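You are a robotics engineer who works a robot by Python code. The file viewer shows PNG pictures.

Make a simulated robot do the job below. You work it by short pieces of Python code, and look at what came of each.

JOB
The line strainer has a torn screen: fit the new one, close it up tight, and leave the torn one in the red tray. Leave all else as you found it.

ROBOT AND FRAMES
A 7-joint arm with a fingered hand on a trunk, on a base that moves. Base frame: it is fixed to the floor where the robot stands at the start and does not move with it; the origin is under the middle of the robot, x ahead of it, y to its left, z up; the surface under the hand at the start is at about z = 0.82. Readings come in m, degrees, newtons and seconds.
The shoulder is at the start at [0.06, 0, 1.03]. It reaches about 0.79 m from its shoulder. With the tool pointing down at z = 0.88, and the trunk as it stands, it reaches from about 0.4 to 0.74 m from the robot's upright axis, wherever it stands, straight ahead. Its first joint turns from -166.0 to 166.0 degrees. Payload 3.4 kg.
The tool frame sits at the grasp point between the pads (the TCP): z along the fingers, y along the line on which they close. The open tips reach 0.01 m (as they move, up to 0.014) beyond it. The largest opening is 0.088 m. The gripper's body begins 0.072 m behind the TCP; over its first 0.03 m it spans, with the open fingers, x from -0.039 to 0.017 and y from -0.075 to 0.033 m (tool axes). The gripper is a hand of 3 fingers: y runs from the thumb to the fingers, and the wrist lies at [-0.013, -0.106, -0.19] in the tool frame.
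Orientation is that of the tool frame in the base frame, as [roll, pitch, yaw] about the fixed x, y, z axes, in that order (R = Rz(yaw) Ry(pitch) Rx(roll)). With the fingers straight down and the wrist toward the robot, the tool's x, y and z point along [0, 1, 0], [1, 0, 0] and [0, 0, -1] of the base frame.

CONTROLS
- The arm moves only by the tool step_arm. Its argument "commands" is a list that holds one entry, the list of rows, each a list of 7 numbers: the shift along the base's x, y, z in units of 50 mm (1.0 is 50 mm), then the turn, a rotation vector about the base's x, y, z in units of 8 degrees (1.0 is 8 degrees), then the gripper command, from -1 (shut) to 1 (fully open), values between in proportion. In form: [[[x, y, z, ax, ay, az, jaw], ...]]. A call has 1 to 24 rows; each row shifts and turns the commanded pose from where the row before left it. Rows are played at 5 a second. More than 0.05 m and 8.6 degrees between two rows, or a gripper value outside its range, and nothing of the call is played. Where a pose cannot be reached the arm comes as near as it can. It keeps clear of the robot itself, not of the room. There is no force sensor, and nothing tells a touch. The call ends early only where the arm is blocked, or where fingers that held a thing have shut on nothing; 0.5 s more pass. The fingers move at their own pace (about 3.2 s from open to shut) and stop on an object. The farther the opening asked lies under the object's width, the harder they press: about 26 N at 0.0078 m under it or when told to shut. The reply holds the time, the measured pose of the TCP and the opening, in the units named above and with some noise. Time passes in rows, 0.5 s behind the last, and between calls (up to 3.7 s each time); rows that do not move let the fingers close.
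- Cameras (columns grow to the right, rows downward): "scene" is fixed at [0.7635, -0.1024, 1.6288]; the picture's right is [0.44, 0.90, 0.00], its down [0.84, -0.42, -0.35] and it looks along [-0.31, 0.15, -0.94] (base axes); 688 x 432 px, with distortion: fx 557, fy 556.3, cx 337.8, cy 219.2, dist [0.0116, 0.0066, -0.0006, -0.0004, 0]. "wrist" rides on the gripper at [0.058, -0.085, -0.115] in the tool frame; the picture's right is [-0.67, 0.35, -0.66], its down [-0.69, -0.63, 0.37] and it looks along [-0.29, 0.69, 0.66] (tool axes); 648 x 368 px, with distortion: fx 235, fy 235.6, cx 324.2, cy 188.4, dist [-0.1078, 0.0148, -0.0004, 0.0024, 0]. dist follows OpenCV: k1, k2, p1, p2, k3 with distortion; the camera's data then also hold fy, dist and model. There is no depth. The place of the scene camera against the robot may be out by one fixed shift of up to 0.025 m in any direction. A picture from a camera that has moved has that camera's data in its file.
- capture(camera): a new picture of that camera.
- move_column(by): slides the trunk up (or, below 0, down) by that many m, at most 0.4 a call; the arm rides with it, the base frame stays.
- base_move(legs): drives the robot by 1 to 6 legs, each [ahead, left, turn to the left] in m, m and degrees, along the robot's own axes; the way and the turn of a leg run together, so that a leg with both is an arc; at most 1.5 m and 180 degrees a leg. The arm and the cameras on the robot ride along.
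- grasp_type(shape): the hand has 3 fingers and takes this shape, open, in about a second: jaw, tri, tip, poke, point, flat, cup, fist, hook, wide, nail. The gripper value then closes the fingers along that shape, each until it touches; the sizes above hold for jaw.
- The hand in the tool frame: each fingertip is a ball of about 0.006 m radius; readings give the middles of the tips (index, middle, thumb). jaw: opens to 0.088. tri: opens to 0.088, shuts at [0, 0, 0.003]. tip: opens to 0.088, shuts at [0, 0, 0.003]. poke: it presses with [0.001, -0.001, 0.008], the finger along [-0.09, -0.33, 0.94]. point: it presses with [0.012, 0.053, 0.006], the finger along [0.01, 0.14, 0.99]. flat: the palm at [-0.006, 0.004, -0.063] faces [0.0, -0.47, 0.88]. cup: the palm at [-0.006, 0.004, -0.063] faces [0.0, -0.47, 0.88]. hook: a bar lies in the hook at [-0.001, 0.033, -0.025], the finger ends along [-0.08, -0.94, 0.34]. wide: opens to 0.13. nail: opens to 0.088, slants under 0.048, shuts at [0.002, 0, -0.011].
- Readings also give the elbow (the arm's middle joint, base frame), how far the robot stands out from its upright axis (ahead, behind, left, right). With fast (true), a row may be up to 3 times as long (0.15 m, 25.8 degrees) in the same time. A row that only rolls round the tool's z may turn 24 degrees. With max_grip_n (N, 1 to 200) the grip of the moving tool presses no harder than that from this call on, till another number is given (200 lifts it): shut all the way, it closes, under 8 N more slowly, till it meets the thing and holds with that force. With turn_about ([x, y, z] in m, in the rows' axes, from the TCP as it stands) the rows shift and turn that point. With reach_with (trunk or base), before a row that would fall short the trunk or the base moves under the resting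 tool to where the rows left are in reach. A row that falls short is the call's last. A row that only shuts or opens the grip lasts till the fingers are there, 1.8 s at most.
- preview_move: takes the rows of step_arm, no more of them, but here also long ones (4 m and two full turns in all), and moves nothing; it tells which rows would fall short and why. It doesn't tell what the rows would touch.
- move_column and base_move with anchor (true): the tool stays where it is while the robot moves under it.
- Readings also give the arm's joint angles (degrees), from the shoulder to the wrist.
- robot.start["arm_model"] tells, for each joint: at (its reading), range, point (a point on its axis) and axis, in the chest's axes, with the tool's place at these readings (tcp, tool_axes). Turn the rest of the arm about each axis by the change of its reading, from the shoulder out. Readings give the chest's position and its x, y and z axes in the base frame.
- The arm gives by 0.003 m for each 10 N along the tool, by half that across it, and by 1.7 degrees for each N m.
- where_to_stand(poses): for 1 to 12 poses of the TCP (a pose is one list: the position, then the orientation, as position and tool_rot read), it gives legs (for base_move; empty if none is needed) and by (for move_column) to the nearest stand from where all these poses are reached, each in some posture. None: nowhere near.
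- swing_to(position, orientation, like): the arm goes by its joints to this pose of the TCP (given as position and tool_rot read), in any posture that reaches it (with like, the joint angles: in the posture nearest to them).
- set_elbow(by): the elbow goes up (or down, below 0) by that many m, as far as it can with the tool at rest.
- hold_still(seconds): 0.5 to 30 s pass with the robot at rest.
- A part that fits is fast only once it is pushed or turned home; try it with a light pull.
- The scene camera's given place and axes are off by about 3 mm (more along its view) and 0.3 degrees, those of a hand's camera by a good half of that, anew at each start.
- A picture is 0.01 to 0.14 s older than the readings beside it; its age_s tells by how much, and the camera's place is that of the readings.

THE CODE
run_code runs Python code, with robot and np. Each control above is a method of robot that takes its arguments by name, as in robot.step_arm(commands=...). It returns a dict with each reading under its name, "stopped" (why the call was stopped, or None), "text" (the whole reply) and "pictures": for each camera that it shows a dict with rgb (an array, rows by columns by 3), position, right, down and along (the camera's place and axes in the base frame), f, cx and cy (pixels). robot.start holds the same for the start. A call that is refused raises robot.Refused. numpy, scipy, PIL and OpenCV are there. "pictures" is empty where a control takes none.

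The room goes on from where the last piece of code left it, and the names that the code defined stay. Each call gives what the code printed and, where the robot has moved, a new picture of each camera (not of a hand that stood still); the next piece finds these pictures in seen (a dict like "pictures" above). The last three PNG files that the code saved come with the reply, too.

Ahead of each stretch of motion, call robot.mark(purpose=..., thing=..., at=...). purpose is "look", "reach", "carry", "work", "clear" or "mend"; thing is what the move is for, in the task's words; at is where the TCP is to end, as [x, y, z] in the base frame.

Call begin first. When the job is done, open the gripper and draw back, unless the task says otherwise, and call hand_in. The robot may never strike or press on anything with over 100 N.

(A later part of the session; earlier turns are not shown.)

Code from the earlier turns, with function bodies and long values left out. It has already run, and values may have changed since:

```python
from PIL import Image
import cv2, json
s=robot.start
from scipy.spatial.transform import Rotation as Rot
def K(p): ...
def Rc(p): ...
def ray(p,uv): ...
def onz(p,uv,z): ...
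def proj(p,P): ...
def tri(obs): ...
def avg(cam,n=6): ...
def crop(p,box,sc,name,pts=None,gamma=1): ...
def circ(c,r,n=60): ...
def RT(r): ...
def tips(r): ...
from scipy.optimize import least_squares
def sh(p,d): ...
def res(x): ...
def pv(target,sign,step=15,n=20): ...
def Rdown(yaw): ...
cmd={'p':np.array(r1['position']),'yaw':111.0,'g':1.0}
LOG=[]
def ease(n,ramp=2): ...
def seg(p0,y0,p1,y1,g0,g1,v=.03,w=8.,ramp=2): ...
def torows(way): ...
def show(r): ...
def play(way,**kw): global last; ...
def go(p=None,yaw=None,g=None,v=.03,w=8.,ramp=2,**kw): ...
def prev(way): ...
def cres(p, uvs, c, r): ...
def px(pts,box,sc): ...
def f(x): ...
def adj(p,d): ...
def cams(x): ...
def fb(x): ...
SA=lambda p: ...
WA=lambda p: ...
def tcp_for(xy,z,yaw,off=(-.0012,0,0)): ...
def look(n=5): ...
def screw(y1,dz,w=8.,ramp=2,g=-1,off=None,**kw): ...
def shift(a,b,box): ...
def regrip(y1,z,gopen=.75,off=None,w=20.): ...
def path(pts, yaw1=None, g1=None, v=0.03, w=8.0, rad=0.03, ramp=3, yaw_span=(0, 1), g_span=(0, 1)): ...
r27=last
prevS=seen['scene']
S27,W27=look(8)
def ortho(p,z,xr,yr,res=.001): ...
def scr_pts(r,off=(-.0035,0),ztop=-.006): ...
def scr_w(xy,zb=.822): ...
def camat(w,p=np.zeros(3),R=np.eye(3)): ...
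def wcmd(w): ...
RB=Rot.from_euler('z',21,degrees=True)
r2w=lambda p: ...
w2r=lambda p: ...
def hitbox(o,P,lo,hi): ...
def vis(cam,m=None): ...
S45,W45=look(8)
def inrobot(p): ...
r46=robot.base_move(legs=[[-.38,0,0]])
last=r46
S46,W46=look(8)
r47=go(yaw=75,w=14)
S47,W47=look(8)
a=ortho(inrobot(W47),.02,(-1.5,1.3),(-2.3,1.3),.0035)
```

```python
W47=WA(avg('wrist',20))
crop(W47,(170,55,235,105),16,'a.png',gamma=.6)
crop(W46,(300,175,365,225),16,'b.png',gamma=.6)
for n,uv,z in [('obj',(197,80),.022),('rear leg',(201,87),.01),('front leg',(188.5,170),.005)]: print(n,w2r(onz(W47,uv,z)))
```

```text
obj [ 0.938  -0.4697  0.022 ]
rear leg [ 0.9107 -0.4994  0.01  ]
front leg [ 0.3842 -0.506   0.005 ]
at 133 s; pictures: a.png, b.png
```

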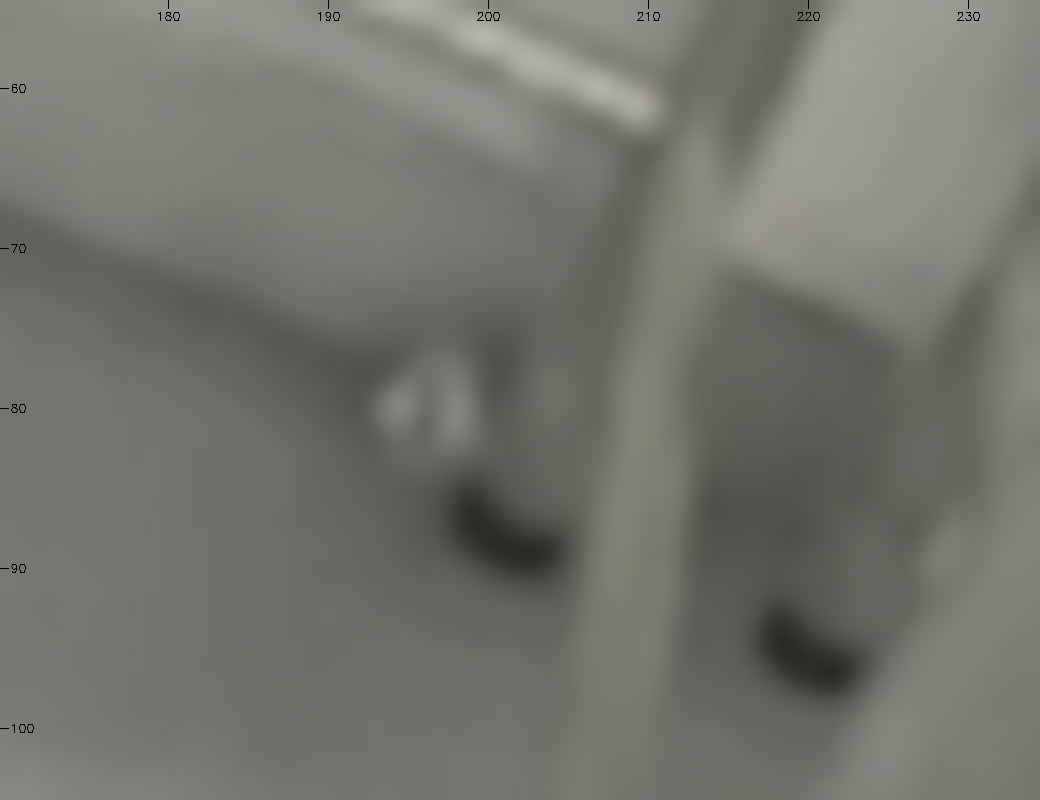

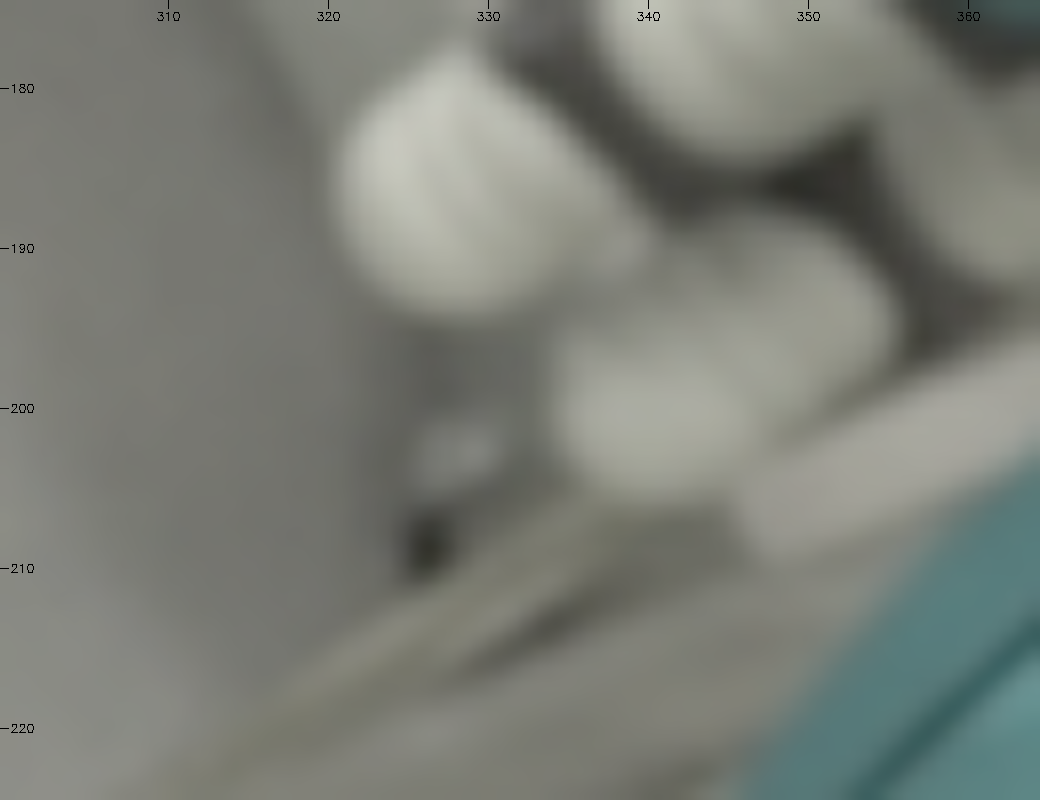

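```python
def line(a,b,n=40): return np.linspace(a,b,n)
def table_pts(zr=.15,za=.74,xa=.365,xw=.96):
    L=[]
    for x in (.39,.925):
        for y in (-.506,-.615,.49,.60): L.append(line([x,y,0],[x,y,.78],25))
    for y in (-.506,-.615,.49,.6): L.append(line([.39,y,zr],[.925,y,zr],25))
    L.append(line([.925,-.506,zr],[.925,.49,zr]));L.append(line([xa,-.506,za],[xa,.49,za]));L.append(line([.342,-.555,.8235],[.342,.543,.8235]));L.append(line([xw,-1,0],[xw,.6,0],60))
    return np.vstack(L)
tp=table_pts()
crop(inrobot(W47),(40,0,330,200),5,'a.png',tp,gamma=.6)
crop(inrobot(W46),(160,0,420,290),4,'b.png',tp,gamma=.6)
crop(inrobot(W45),(70,0,370,330),3,'c.png',tp,gamma=.6)
```

```text
at 133 s; pictures: a.png, b.png, c.png
```

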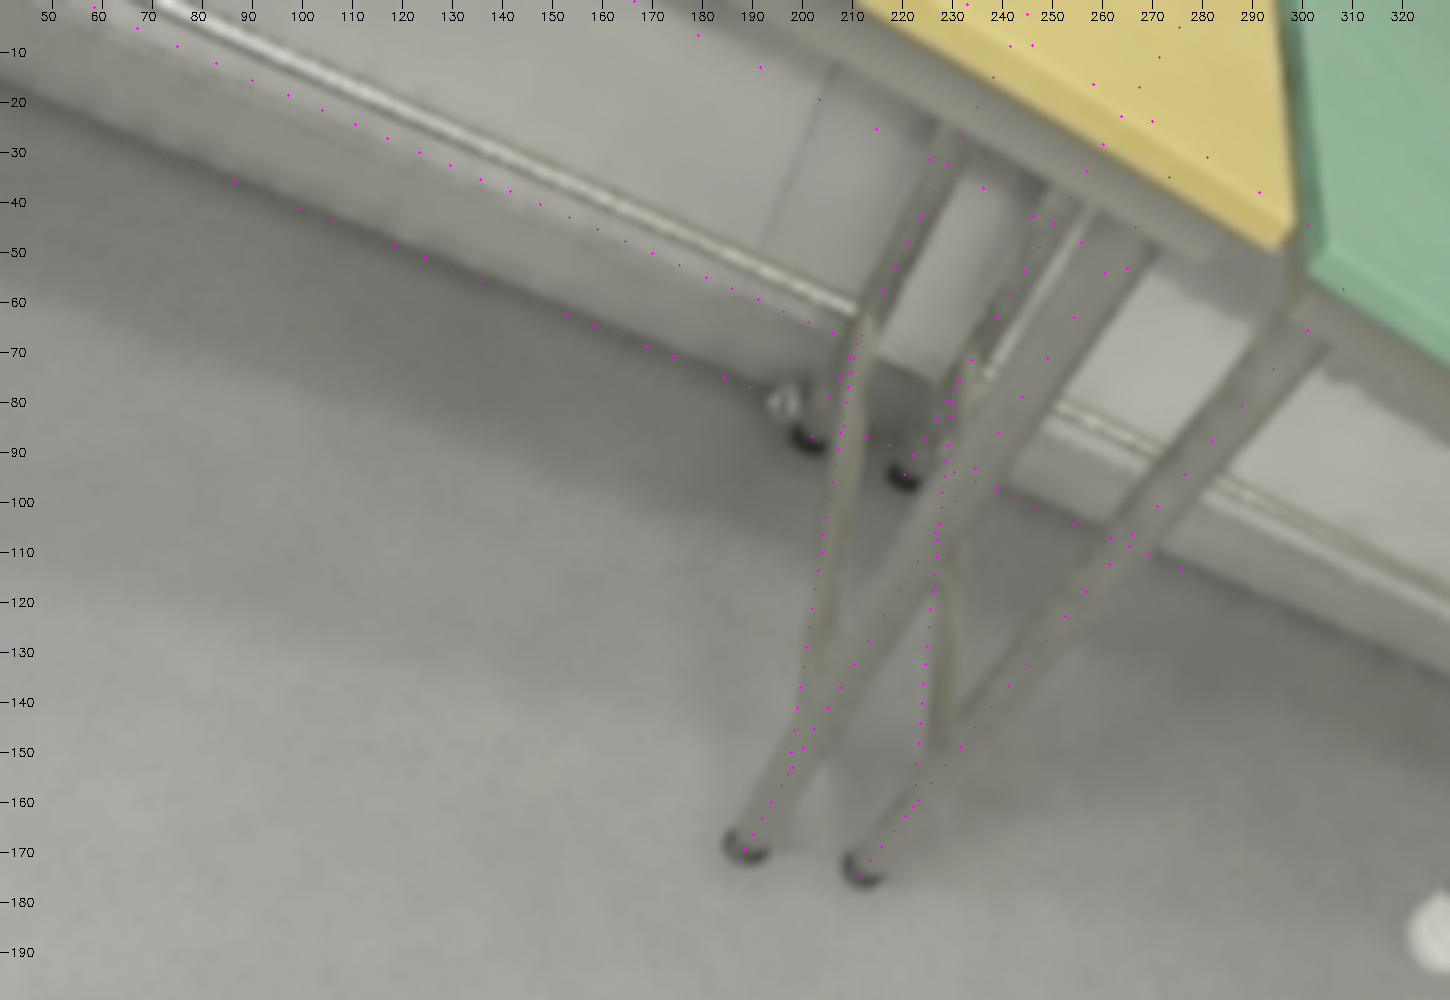

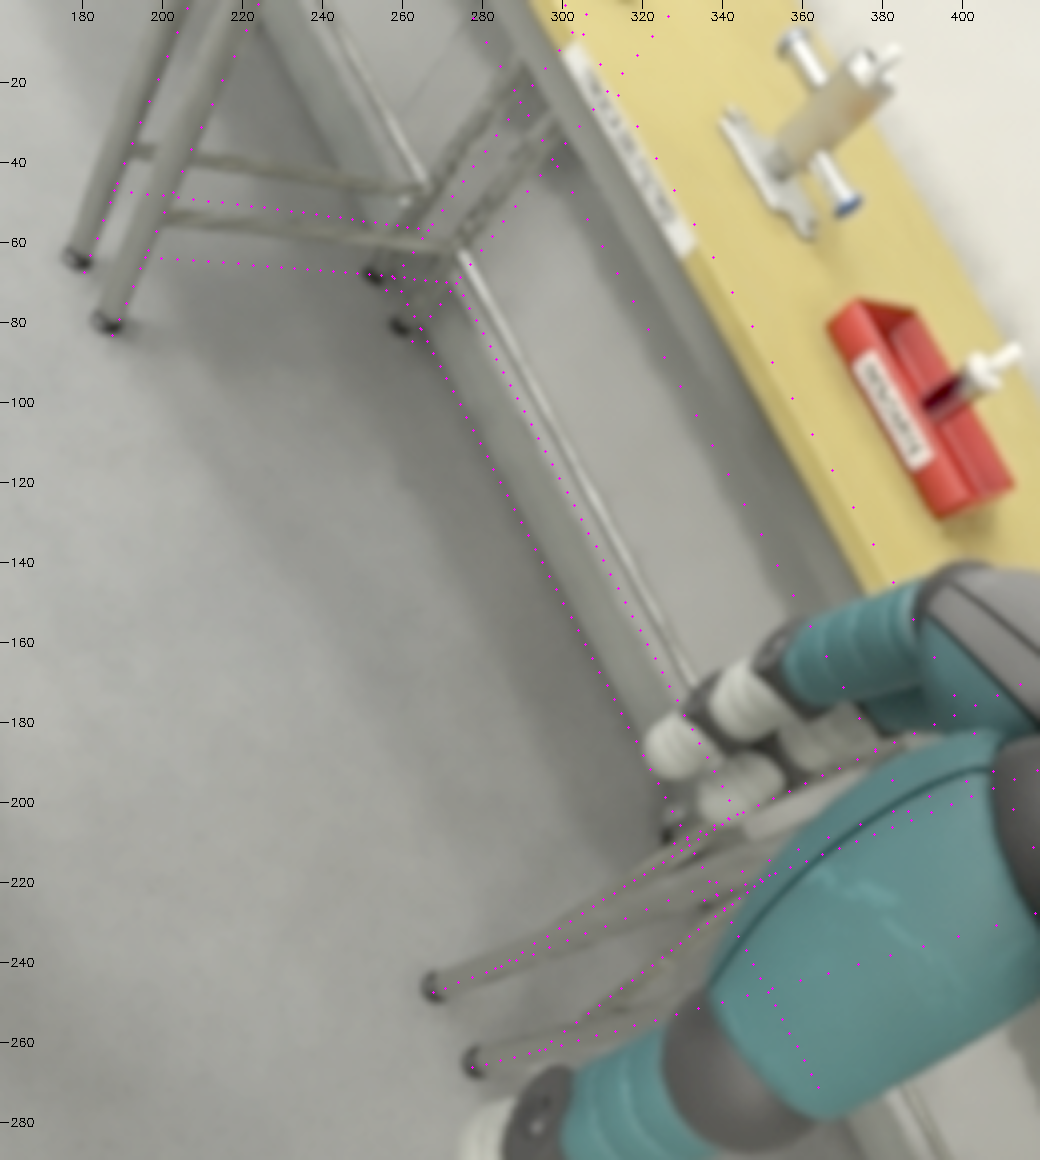

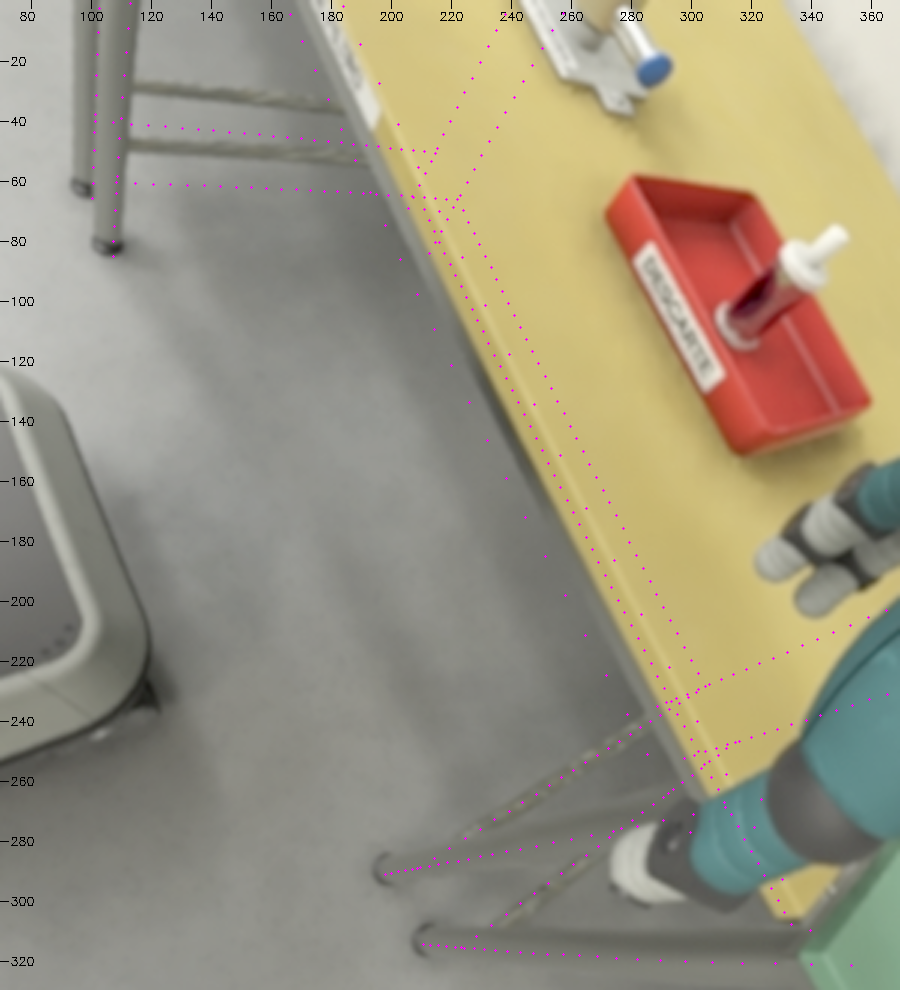

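```python
AM=s['arm_model'];A0=np.radians(AM['at']);AP=np.array(AM['point']);AX=np.array(AM['axis']);AX/=np.linalg.norm(AX,axis=1)[:,None];RNG=np.radians(AM['range'])
def fk(q):
    R=np.eye(3);t=np.zeros(3);J=[]
    for i in range(7):
        J.append(R@AP[i]+t);Ri=cv2.Rodrigues(AX[i]*(q[i]-A0[i]))[0]
        t=R@(AP[i]-Ri@AP[i])+t;R=R@Ri
    return R@np.array(AM['tcp'])+t,R@np.array(AM['tool_axes']).T,np.array(J)
def chest(r): return np.array(r['chest position']),np.array(r['chest axes']).T
p_,R_,J_=fk(np.radians(r47['joint angles']));cp,cR=chest(r47);print(cp+cR@p_,r47['position'],cp+cR@J_[3],r47['elbow'])
print('j6,j7 points in tool',R_.T@(J_[5]-p_),R_.T@(J_[6]-p_))
cmd['R']=Rdown(cmd['yaw'])
def rows6(way):
    p,R=cmd['p'],cmd['R'];rows=[]
    for q,Q,g in way:
        rows.append([float(a) for a in list((np.array(q)-p)/.05)+list(np.degrees((Q*R.inv()).as_rotvec())/8)+[np.clip(g,-1,1)]]);p,R=np.array(q),Q
    return rows
def sync(r):
    cmd.update(p=np.array(r['position']),R=Rot.from_euler('xyz',r['tool_rot'],degrees=True))
def play6(way,**kw):
    global last
    for i in range(0,len(way),24):
        w=way[i:i+24]
        r=robot.step_arm(commands=[rows6(w)],**kw); last=r; LOG.append(r)
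        cmd.update(p=np.array(w[-1][0]),R=w[-1][1],g=w[-1][2]); show(r)
        if r['stopped'] or 'short' in r['text']:
            print(r['text']); sync(r); raise RuntimeError('stopped')
    print('T-frame: cmd',w2r(cmd['p']),'meas',w2r(r['position']),'elbow',w2r(r['elbow']),'rot err',np.degrees((Rot.from_matrix(RT(r))*cmd['R'].inv()).as_rotvec()).round(1))
    return r
def prev6(way): print(robot.preview_move(commands=[rows6(way)])['text'].split('\n')[0])
def path6(pts,R1=None,g1=None,v=.03,w=8.,rad=.03,ramp=3,r_span=(0,1),g_span=(0,1)):
    R0=cmd['R'];R1=R0 if R1 is None else R1;rv=(R1*R0.inv()).as_rotvec();ang=np.degrees(np.linalg.norm(rv))
    cmd['yaw']=0
    way=path(pts,yaw1=ang,g1=g1,v=v,w=w,rad=rad,ramp=ramp,yaw_span=r_span,g_span=g_span)
    return [(p,Rot.from_rotvec(rv*(y/ang if ang>1e-9 else 0))*R0,g) for p,y,g in way]
def RTool(head,tilt,roll=0):
    # table frame: heading of the fingers' side, tilt of the fingers forward from straight down, roll about tool z
    return RB*Rot.from_euler('z',head,degrees=True)*Rot.from_euler('y',-tilt,degrees=True)*Rdown(90)*Rot.from_euler('z',roll,degrees=True)
way=path6([r2w([.10,-.33,.85]),r2w([.17,-.10,.63])],R1=RTool(-15,20),v=.04,rad=.15)
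print(len(way));prev6(way)
pg=r2w([.93,-.465,.025]);Rg=RTool(-30,25)
print(robot.where_to_stand(poses=[list(map(float,list(pg)+list(Rg.as_euler('xyz',degrees=True))))])['text'])
```

```text
[ 0.1993 -0.6748  0.9705] [0.1973, -0.6746, 0.9704] [-0.0357 -0.3982  1.273 ] [-0.0387, -0.3988, 1.2731]
j6,j7 points in tool [-0.0128 -0.1059 -0.1898] [-0.0127 -0.0638 -0.1339]
18
every row is in reach
legs: [[0.75, -0.225, 0.0], [0.0, 0.0, 15.0]]
by: -0.5
at 133 s; pictures: scene, wrist
```

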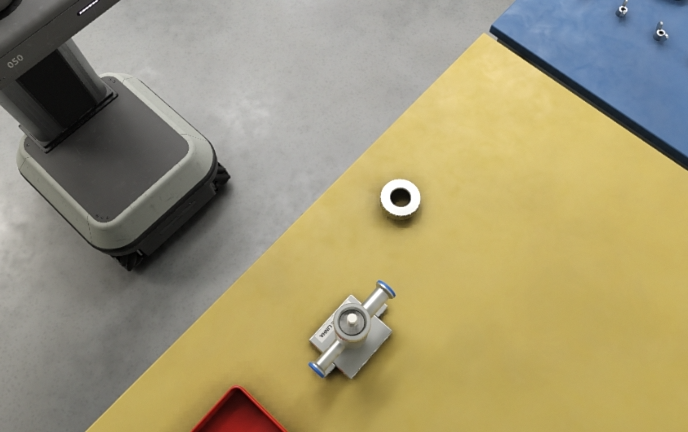

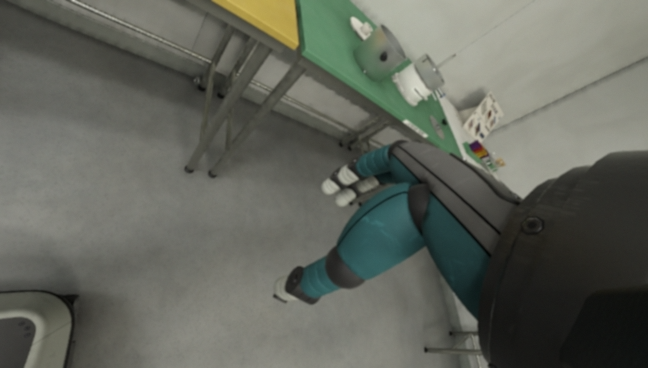

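```python
robot.mark(purpose="mend",thing="line strainer's cover (reach under the table)",at=list(r2w([.93,-.465,.025])))
r48=play6(way)
r=robot.move_column(by=-.3);print(r['stopped'],r['position'],r['trunk travel left (down, up)'])
r49=robot.move_column(by=r['trunk travel left (down, up)'][0]+.002);last=r49
print(r49['text']);sync(r49)
S49,W49=look(6)
crop(inrobot(W49),(0,0,648,368),2,'a.png',table_pts(zr=.185),gamma=.7)
```

```text
{'t': 138.8, 'position': [0.3737, -0.2648, 0.6318], 'tool_rot': [159.8, 0.4, 96.0], 'opening': 0.0709, 'fingertips': [[0.0046, 0.0413, 0.0042], [-0.01, 0.0409, 0.0029], [0.0, -0.0423, 0.0023]], 'joint angles': [57.1, 90.6, 43.7, 100.1, -2.9, -49.5, -56.3], 'stopped': None}
T-frame: cmd [ 0.17 -0.1   0.63] meas [ 0.1696 -0.0996  0.6318] elbow [-0.1609 -0.2031  0.9973] rot err [-0.4 -0.2  0. ]
None [0.3744, -0.266, 0.3304] [-0.198, 0.392]
t: 146.1
position: [0.3735, -0.265, 0.1358]
tool_rot: [159.8, 0.4, 96.0]
opening: 0.0709
shape: jaw
fingertips: [[0.0046, 0.0413, 0.0042], [-0.01, 0.0409, 0.0029], [0.0, -0.0423, 0.0023]]
joint angles: [57.6, 91.1, 44.0, 100.2, -3.0, -49.4, -56.9]
elbow: [0.1, -0.4824, 0.5021]
trunk travel left (down, up): [-0.002, 0.588]
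robot x, y, heading: [-0.1789, -0.3685, 20.9]
stands out: [0.6, 0.245, 0.273, 0.282]
chest position: [-0.1763, -0.3691, 0.5294]
chest axes: [[0.9336, 0.3583, 0.0002], [-0.3583, 0.9336, -0.0001], [-0.0002, 0.0, 1.0]]
at 146 s; pictures: scene, wrist, a.png
```

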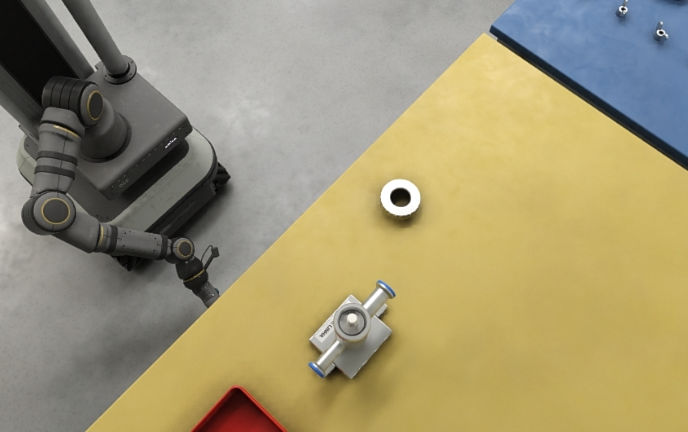

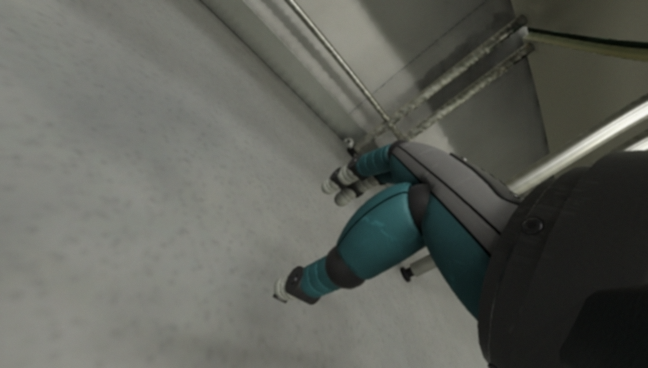

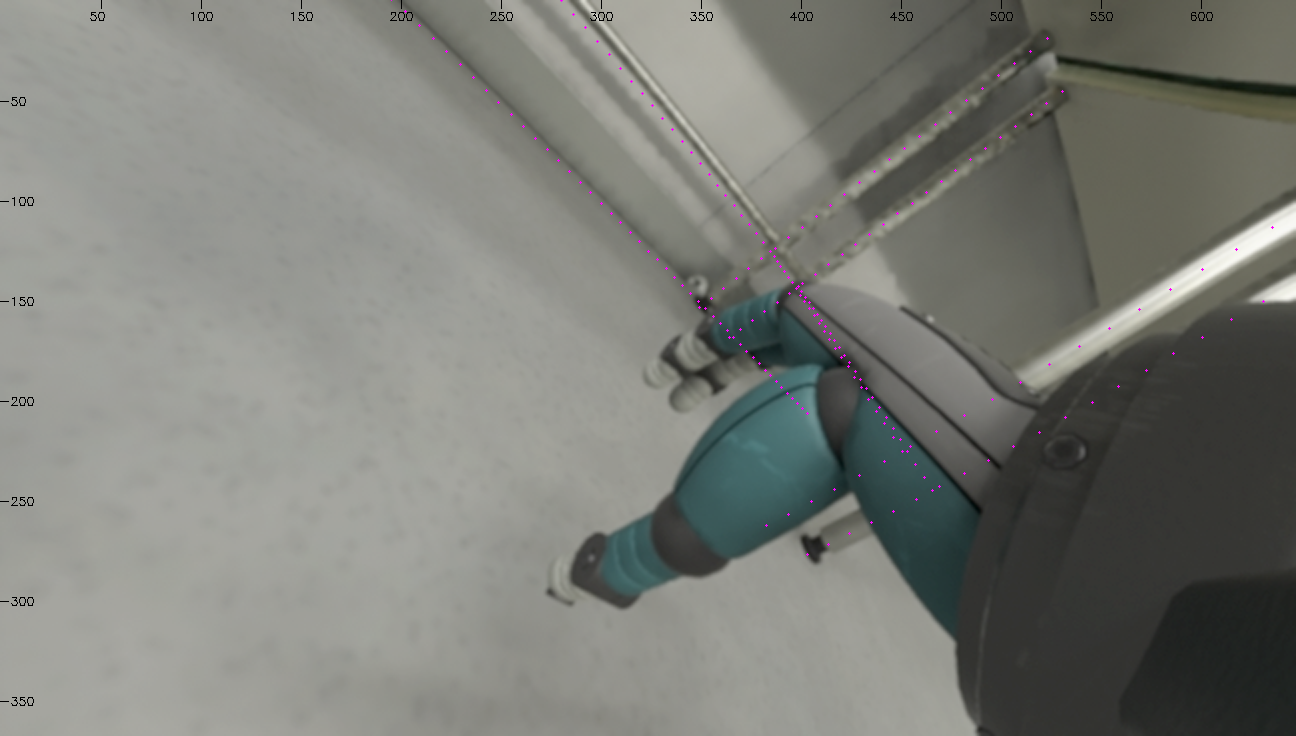

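```python
r=robot.set_elbow(by=.09);print(r['text']);print(w2r(r['elbow']))
assert r['elbow'][2]<.635
r50=robot.base_move(legs=[[.50,-.17,0]]);last=r50;sync(r50)
print(r50['text']);print(w2r(r50['position']),w2r(r50['chest position']))
S50,W50=look(10)
crop(inrobot(W50),(0,0,648,368),2,'a.png',table_pts(zr=.2),gamma=.7)
crop(S50,(0,0,344,432),3,'b.png',gamma=.7)
```

```text
t: 147.8
position: [0.3729, -0.2646, 0.134]
tool_rot: [159.7, 0.1, 96.3]
opening: 0.0709
shape: jaw
fingertips: [[0.0046, 0.0413, 0.0042], [-0.01, 0.0409, 0.0029], [0.0, -0.0423, 0.0023]]
joint angles: [18.6, 71.9, 6.3, 100.2, 2.4, -49.3, -7.6]
elbow: [0.1323, -0.3322, 0.578]
trunk travel left (down, up): [-0.002, 0.588]
robot x, y, heading: [-0.1789, -0.3685, 20.9]
stands out: [0.601, 0.245, 0.273, 0.28]
chest position: [-0.1772, -0.3688, 0.5278]
chest axes: [[0.9337, 0.358, 0.0], [-0.358, 0.9337, -0.0004], [-0.0002, 0.0004, 1.0]]
[-0.0799 -0.076   0.578 ]
t: 150.9
position: [0.9039, -0.2432, 0.1342]
tool_rot: [159.7, 0.3, 96.1]
opening: 0.0709
shape: jaw
fingertips: [[0.0046, 0.0413, 0.0042], [-0.01, 0.0409, 0.0029], [0.0, -0.0423, 0.0023]]
joint angles: [17.8, 71.7, 5.6, 100.2, 3.0, -49.2, -7.3]
elbow: [0.6654, -0.3092, 0.5748]
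trunk travel left (down, up): [-0.001, 0.589]
robot x, y, heading: [0.3536, -0.3453, 20.8]
stands out: [0.601, 0.279, 0.277, 0.269]
chest position: [0.3509, -0.3468, 0.5291]
chest axes: [[0.9331, 0.3596, 0.0001], [-0.3596, 0.9331, -0.0004], [-0.0003, 0.0003, 1.0]]
[ 0.6723 -0.2694  0.1342] [ 0.1189 -0.168   0.5291]
at 151 s; pictures: scene, wrist, a.png, b.png
```

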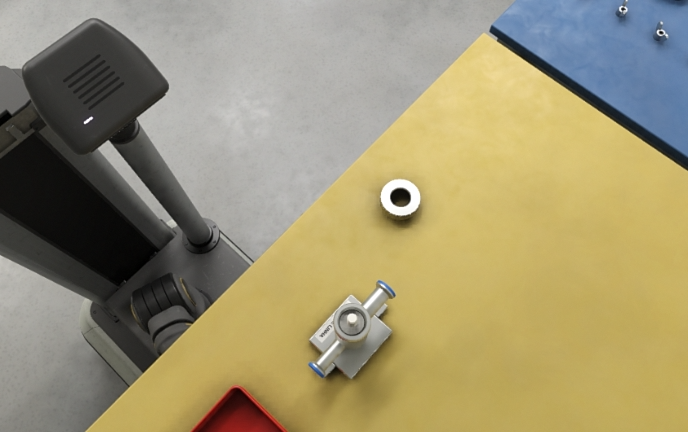

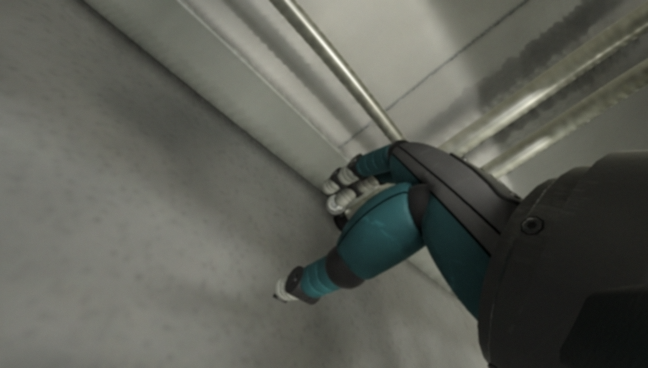

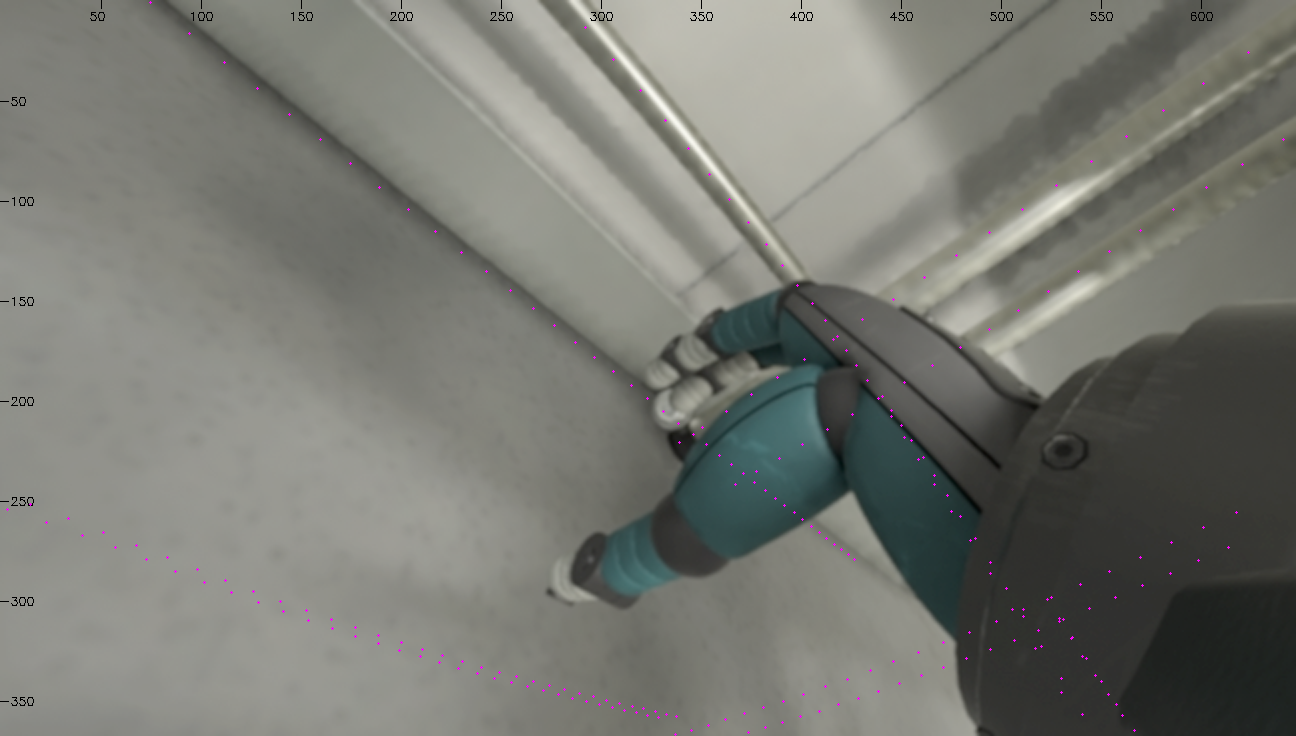

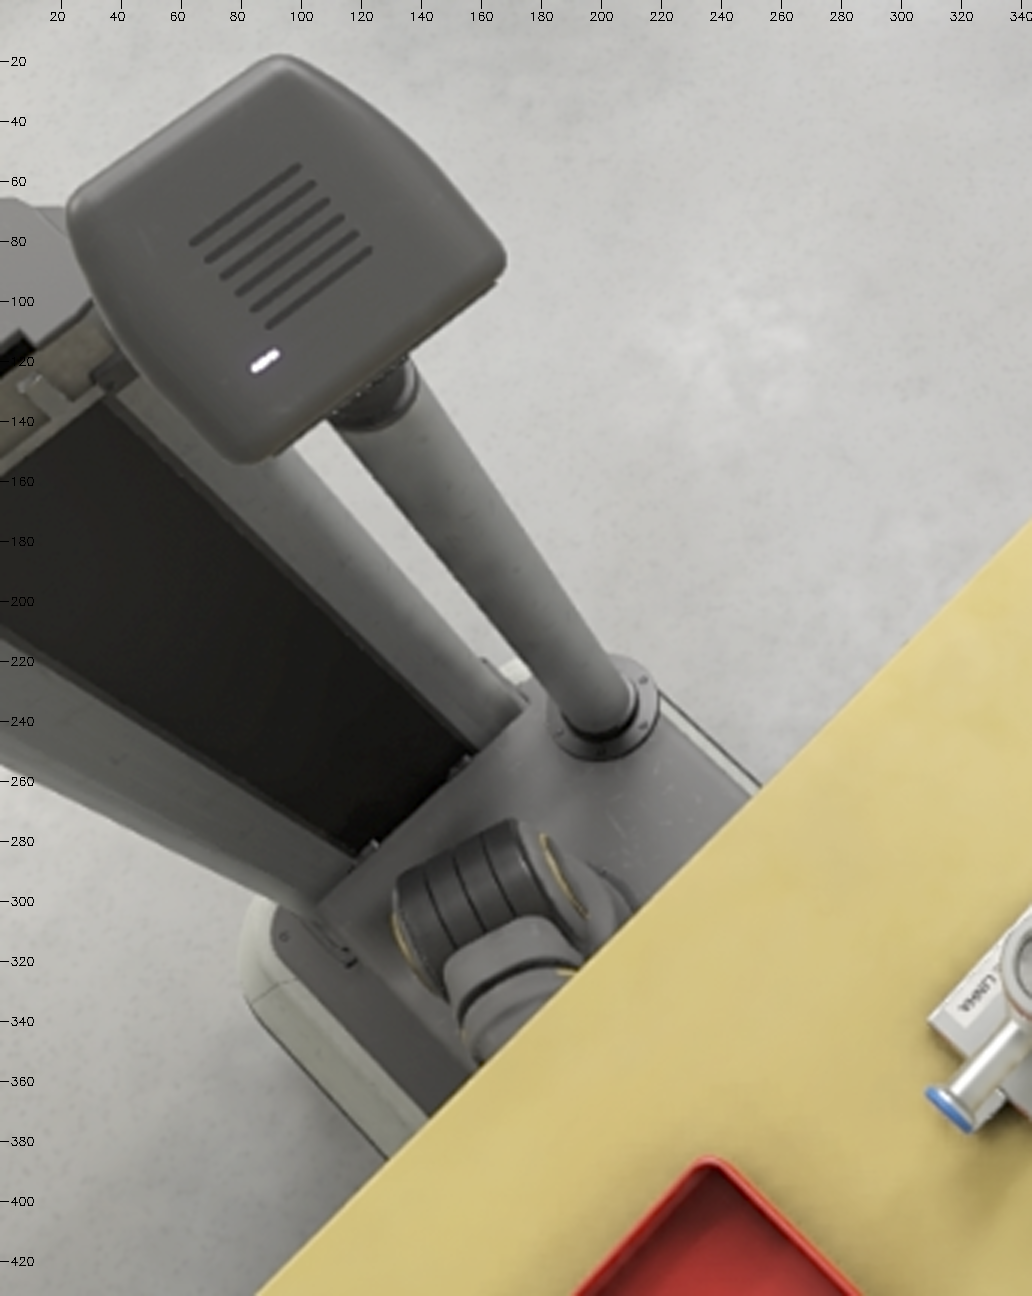

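```python
St=inrobot(S50);ax=w2r(r50['chest position'])*[1,1,0]
nb=onz(St,(200,236),.376);print('neck base',nb-ax)
for z in (.8,.85,.9,.95,1.0,1.05,1.1): print(z,proj(St,[nb[0],nb[1],z])[0].round(0),'head FR',(onz(St,(82,153),z)-ax).round(3),'FL',(onz(St,(168,88),z)-ax).round(3),'RL',(onz(St,(93,18),z)-ax).round(3))
print('column front',onz(St,(158,250),.376)-ax,onz(St,(120,284),.376)-ax,onz(St,(172,232),.376)-ax,onz(St,(103,304),.376)-ax)
for z in (.9,1.0,1.1): print(onz(St,(35,130),z)-ax)
print('post r',np.linalg.norm(onz(St,(112,143),.85)-onz(St,(139,126),.85))/2)
crop(inrobot(W50),(300,170,370,235),14,'a.png',gamma=.6)
crop(inrobot(W49),(325,120,375,165),18,'b.png',gamma=.6)
print(tri([(inrobot(W47),(196.5,80)),(inrobot(W49),(348.5,142)),(inrobot(W50),(336,203))]))
```

```text
neck base [-0.0539  0.1577  0.376 ]
0.8 [140. 154.] head FR [-0.124  0.095  0.8  ] FL [-0.114  0.273  0.8  ] RL [-0.324  0.28   0.8  ]
0.85 [129. 139.] head FR [-0.088  0.094  0.85 ] FL [-0.079  0.261  0.85 ] RL [-0.276  0.268  0.85 ]
0.9 [117. 123.] head FR [-0.052  0.092  0.9  ] FL [-0.043  0.249  0.9  ] RL [-0.228  0.255  0.9  ]
0.95 [103. 104.] head FR [-0.016  0.091  0.95 ] FL [-0.008  0.236  0.95 ] RL [-0.179  0.242  0.95 ]
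1.0 [88. 84.] head FR [0.02  0.089 1.   ] FL [0.028 0.224 1.   ] RL [-0.131  0.229  1.   ]
1.05 [70. 60.] head FR [0.056 0.087 1.05 ] FL [0.063 0.211 1.05 ] RL [-0.083  0.216  1.05 ]
1.1 [50. 33.] head FR [0.093 0.086 1.1  ] FL [0.099 0.199 1.1  ] RL [-0.034  0.203  1.1  ]
column front [-0.1006  0.0682  0.376 ] [-0.1029 -0.0438  0.376 ] [-0.11    0.1199  0.376 ] [-0.0952 -0.0993  0.376 ]
[-0.1318  0.0696  0.9   ]
[-0.0484  0.0696  1.    ]
[0.0349 0.0697 1.1   ]
post r 0.02425326908195461
(array([ 0.9303, -0.465 ,  0.0287]), [array([-0.2, -0.2]), array([-0.3,  0.4]), array([ 0.8, -0.2])])
at 151 s; pictures: a.png, b.png
```

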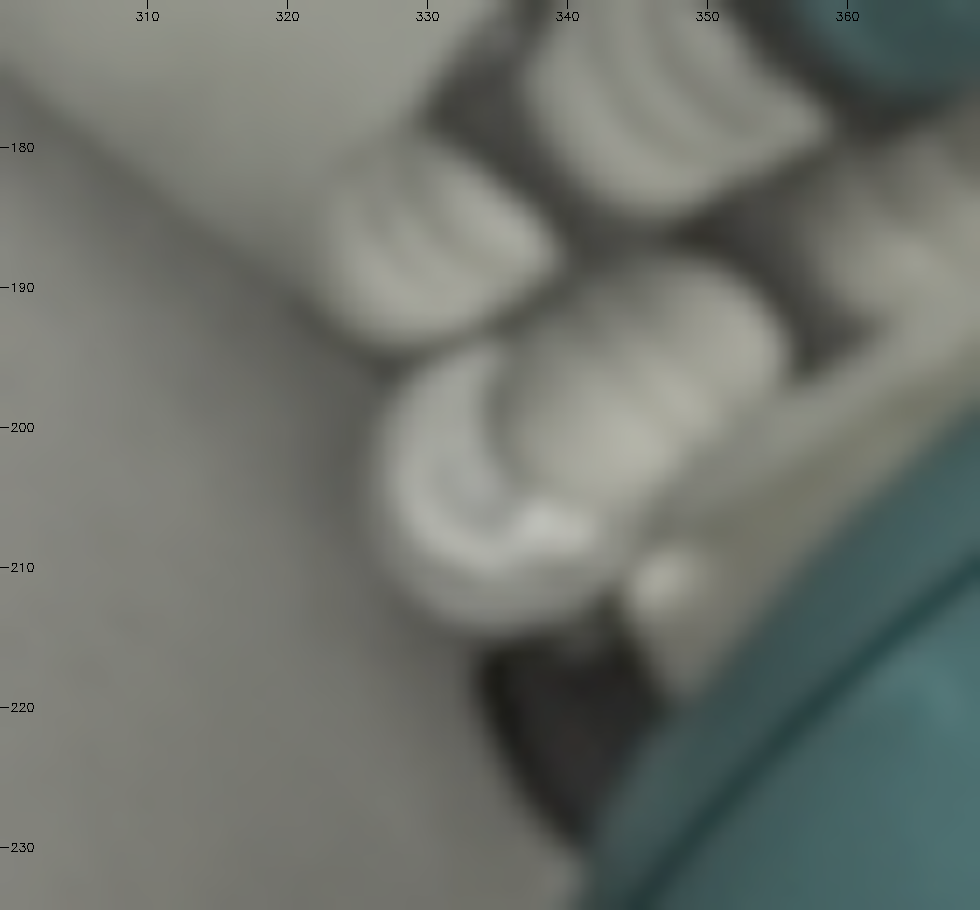

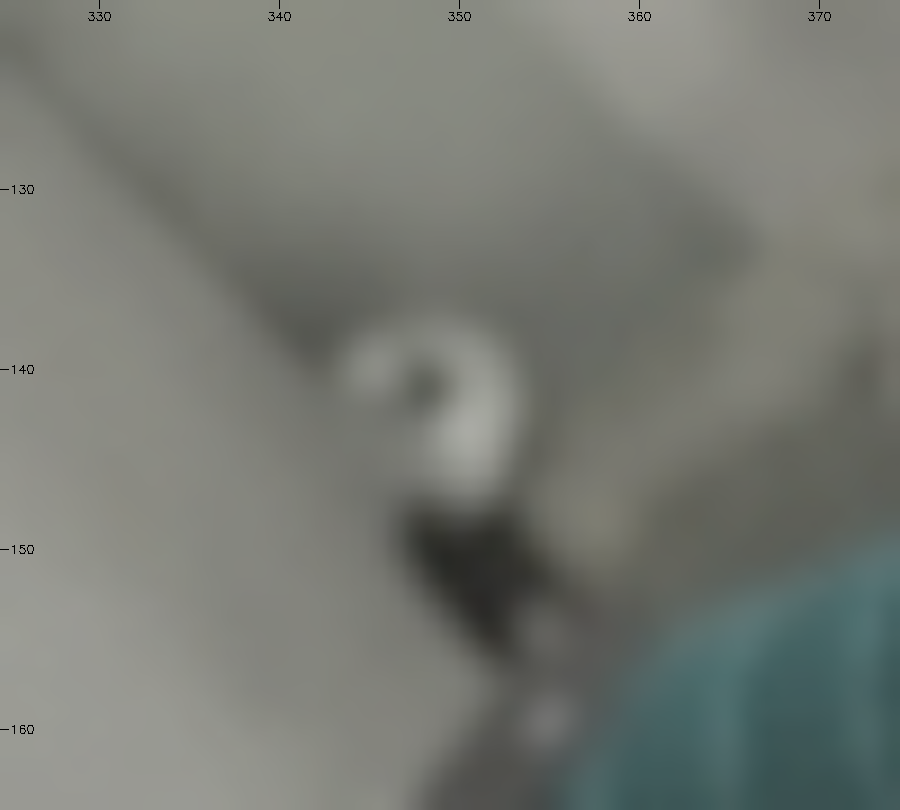

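```python
def hand_sph(op):
    h=op/2+.006;L=[]
    def cap(a,b,r,n=4):
        for t in np.linspace(0,1,n): L.append(np.r_[np.array(a)*(1-t)+np.array(b)*t,r])
    cap([.005,h,.003],[.008,.018+.6*h,-.03],.0068,6);cap([.008,.018+.6*h,-.03],[.008,.02,-.065],.009)
    cap([-.009,h,.003],[-.011,.028+.6*h,-.03],.0068,6);cap([-.011,.028+.6*h,-.03],[-.011,.025,-.068],.009)
    cap([0,-h,.003],[.002,-.012-.7*h,-.04],.0075,7);cap([.002,-.012-.7*h,-.04],[.002,-.025,-.09],.014)
    cap([-.006,.012,-.078],[-.012,-.045,-.11],.026);cap([-.0127,-.064,-.134],[-.0128,-.106,-.19],.04,3);L.append([-.0128,-.106,-.19,.052])
    L.append([.06,-.093,-.122,.024]);cap([.02,-.07,-.14],[.05,-.105,-.145],.015,3)
    return np.array(L)
def dseg(P,a,b):
    a=np.array(a,float);b=np.array(b,float);t=np.clip((P-a)@(b-a)/((b-a)@(b-a)),0,1);return np.linalg.norm(P-a-t[:,None]*(b-a),axis=1)
ENV=dict(wall=.957,leg=(.925,-.506),rleg=.021)
def envd(P):
    lx,ly=ENV['leg']
    return dict(floor=P[:,2],wall=ENV['wall']-P[:,0],leg=dseg(P,[lx,ly,0],[lx,ly,.8])-ENV['rleg'],fleg=dseg(P,[.39,-.506,0],[.39,-.506,.8])-.021,
      srail=dseg(P,[.39,-.506,.2],[lx,ly,.2])-.014,rrail=dseg(P,[lx,ly,.2],[lx,.5,.2])-.014,apron=.735-P[:,2])
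def ikT(pT,RTf,base,q0,ez=None):
    def f(q):
        p,R,J=fk(q);r=np.r_[(p+base-pT)*100,Rot.from_matrix(R@RTf.T).as_rotvec()*20,(q-q0)*.02]
        return r
    o_=least_squares(f,np.clip(q0,RNG[:,0]+.01,RNG[:,1]-.01),bounds=(RNG[:,0],RNG[:,1]),max_nfev=60);return o_.x,np.linalg.norm(o_.fun[:6])
def clear(pT,RTf,op,q=None,base=None):
    H=hand_sph(op);P=pT+H[:,:3]@RTf.T;rr=H[:,3]
    if q is not None:
        J=fk(q)[2]+base;A=np.vstack([np.linspace(J[1],J[3],6),np.linspace(J[3],J[5],8)]);P=np.vstack([P,A]);rr=np.r_[rr,[.07]*7,[.048]*7]
    return {k:round(float((v-rr).min()),3) for k,v in envd(P).items()}
inT=lambda R:(RB.inv()*R).as_matrix()
baseF=np.array([.335,-.215,.529]);q50=np.radians(r50['joint angles']);CV=np.array([.93,-.465,.025])
for p_,hd,tl in [([.82,-.365,.085],-35,5),([.84,-.385,.07],-45,10),([.85,-.40,.07],-50,10),([.85,-.41,.06],-45,15),([.86,-.41,.07],-40,10)]:
    R_=inT(RTool(hd,tl));p_=np.array(p_);q,e=ikT(p_,R_,baseF,q50);cm=camat(W50,p_,R_)
    print(p_,hd,tl,'err',round(e,3),np.degrees(q).round(0),'uv',proj(cm,CV)[0].round(0),'dist',np.linalg.norm(cm['position']-CV).round(3),'wrist rel',fk(q)[2][5].round(3),clear(p_,R_,.07,q,baseF))
```

```text
[ 0.82  -0.365  0.085] -35 5 err 0.0 [ 19.  74.   3. 100.  23. -37.  -8.] uv [331. 171.] dist 0.306 wrist rel [ 0.378 -0.09  -0.264] {'floor': 0.071, 'wall': 0.091, 'leg': 0.095, 'fleg': 0.186, 'srail': 0.098, 'rrail': 0.07, 'apron': 0.096}
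[ 0.84  -0.385  0.07 ] -45 10 err 0.0 [ 20.  81.   6.  90.  36. -42. -15.] uv [311. 168.] dist 0.273 wrist rel [ 0.399 -0.082 -0.29 ] {'floor': 0.052, 'wall': 0.076, 'leg': 0.07, 'fleg': 0.186, 'srail': 0.089, 'rrail': 0.064, 'apron': 0.127}
[ 0.85 -0.4   0.07] -50 10 err 0.0 [ 21.  82.   8.  85.  43. -42. -20.] uv [298. 168.] dist 0.255 wrist rel [ 0.417 -0.088 -0.29 ] {'floor': 0.052, 'wall': 0.068, 'leg': 0.053, 'fleg': 0.183, 'srail': 0.075, 'rrail': 0.056, 'apron': 0.134}
[ 0.85 -0.41  0.06] -45 15 err 0.0 [ 22.  86.   6.  84.  32. -46. -14.] uv [298. 173.] dist 0.247 wrist rel [ 0.399 -0.097 -0.313] {'floor': 0.039, 'wall': 0.068, 'leg': 0.048, 'fleg': 0.182, 'srail': 0.076, 'rrail': 0.065, 'apron': 0.136}
[ 0.86 -0.41  0.07] -40 10 err 0.0 [ 21.  82.   3.  84.  29. -36. -12.] uv [306. 185.] dist 0.248 wrist rel [ 0.412 -0.117 -0.29 ] {'floor': 0.052, 'wall': 0.055, 'leg': 0.038, 'fleg': 0.183, 'srail': 0.066, 'rrail': 0.047, 'apron': 0.133}
at 151 s; pictures: none, as the robot has not moved
```

```python
axn=w2r(r50['chest position']);dB=np.r_[(baseF-axn)[:2],0];print(dB)
way=path6([r2w(np.array([.84,-.39,.07])-dB)],R1=RTool(-48,10),g1=.1,v=.02,w=6)
prev6(way)
r=play6(way)
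assert r['elbow'][2]<.63 and w2r(r['elbow'])[1]+dB[1]>-.39
r51=robot.base_move(legs=[[float(dB[0]),float(dB[1]),0]]);last=r51;sync(r51)
print(r51['text']);print(w2r(r51['position']),w2r(r51['chest position']))
S51,W51=look(12)
crop(inrobot(W51),(255,120,355,210),11,'a.png',gamma=.65)
```

```text
[ 0.2161 -0.047   0.    ]
every row is in reach
{'t': 153.2, 'position': [0.8832, -0.3272, 0.0701], 'tool_rot': [170.0, 0.1, 63.0], 'opening': 0.0495, 'fingertips': [[0.004, 0.0299, 0.004], [-0.008, 0.0301, 0.0031], [0.0003, -0.0313, 0.003]], 'joint angles': [17.7, 80.4, 4.6, 89.5, 40.8, -41.4, -13.9], 'stopped': None}
T-frame: cmd [ 0.6239 -0.343   0.07  ] meas [ 0.6229 -0.3404  0.0701] elbow [ 0.4327 -0.2441  0.5398] rot err [-0.1  0.   0. ]
t: 154.9
position: [1.1021, -0.2943, 0.0702]
tool_rot: [170.0, 0.0, 63.1]
opening: 0.0497
shape: jaw
fingertips: [[0.004, 0.0299, 0.004], [-0.008, 0.0301, 0.0031], [0.0003, -0.0313, 0.003]]
joint angles: [17.7, 80.4, 4.6, 89.5, 40.8, -41.4, -14.0]
elbow: [0.8858, -0.2733, 0.5386]
trunk travel left (down, up): [-0.001, 0.589]
robot x, y, heading: [0.5725, -0.3126, 21.3]
stands out: [0.541, 0.263, 0.277, 0.279]
chest position: [0.5688, -0.3128, 0.5283]
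chest axes: [[0.9323, 0.3618, 0.0002], [-0.3618, 0.9323, -0.0003], [-0.0003, 0.0002, 1.0]]
[ 0.839  -0.3882  0.0702] [ 0.3345 -0.2143  0.5283]
at 155 s; pictures: scene, wrist, a.png
```

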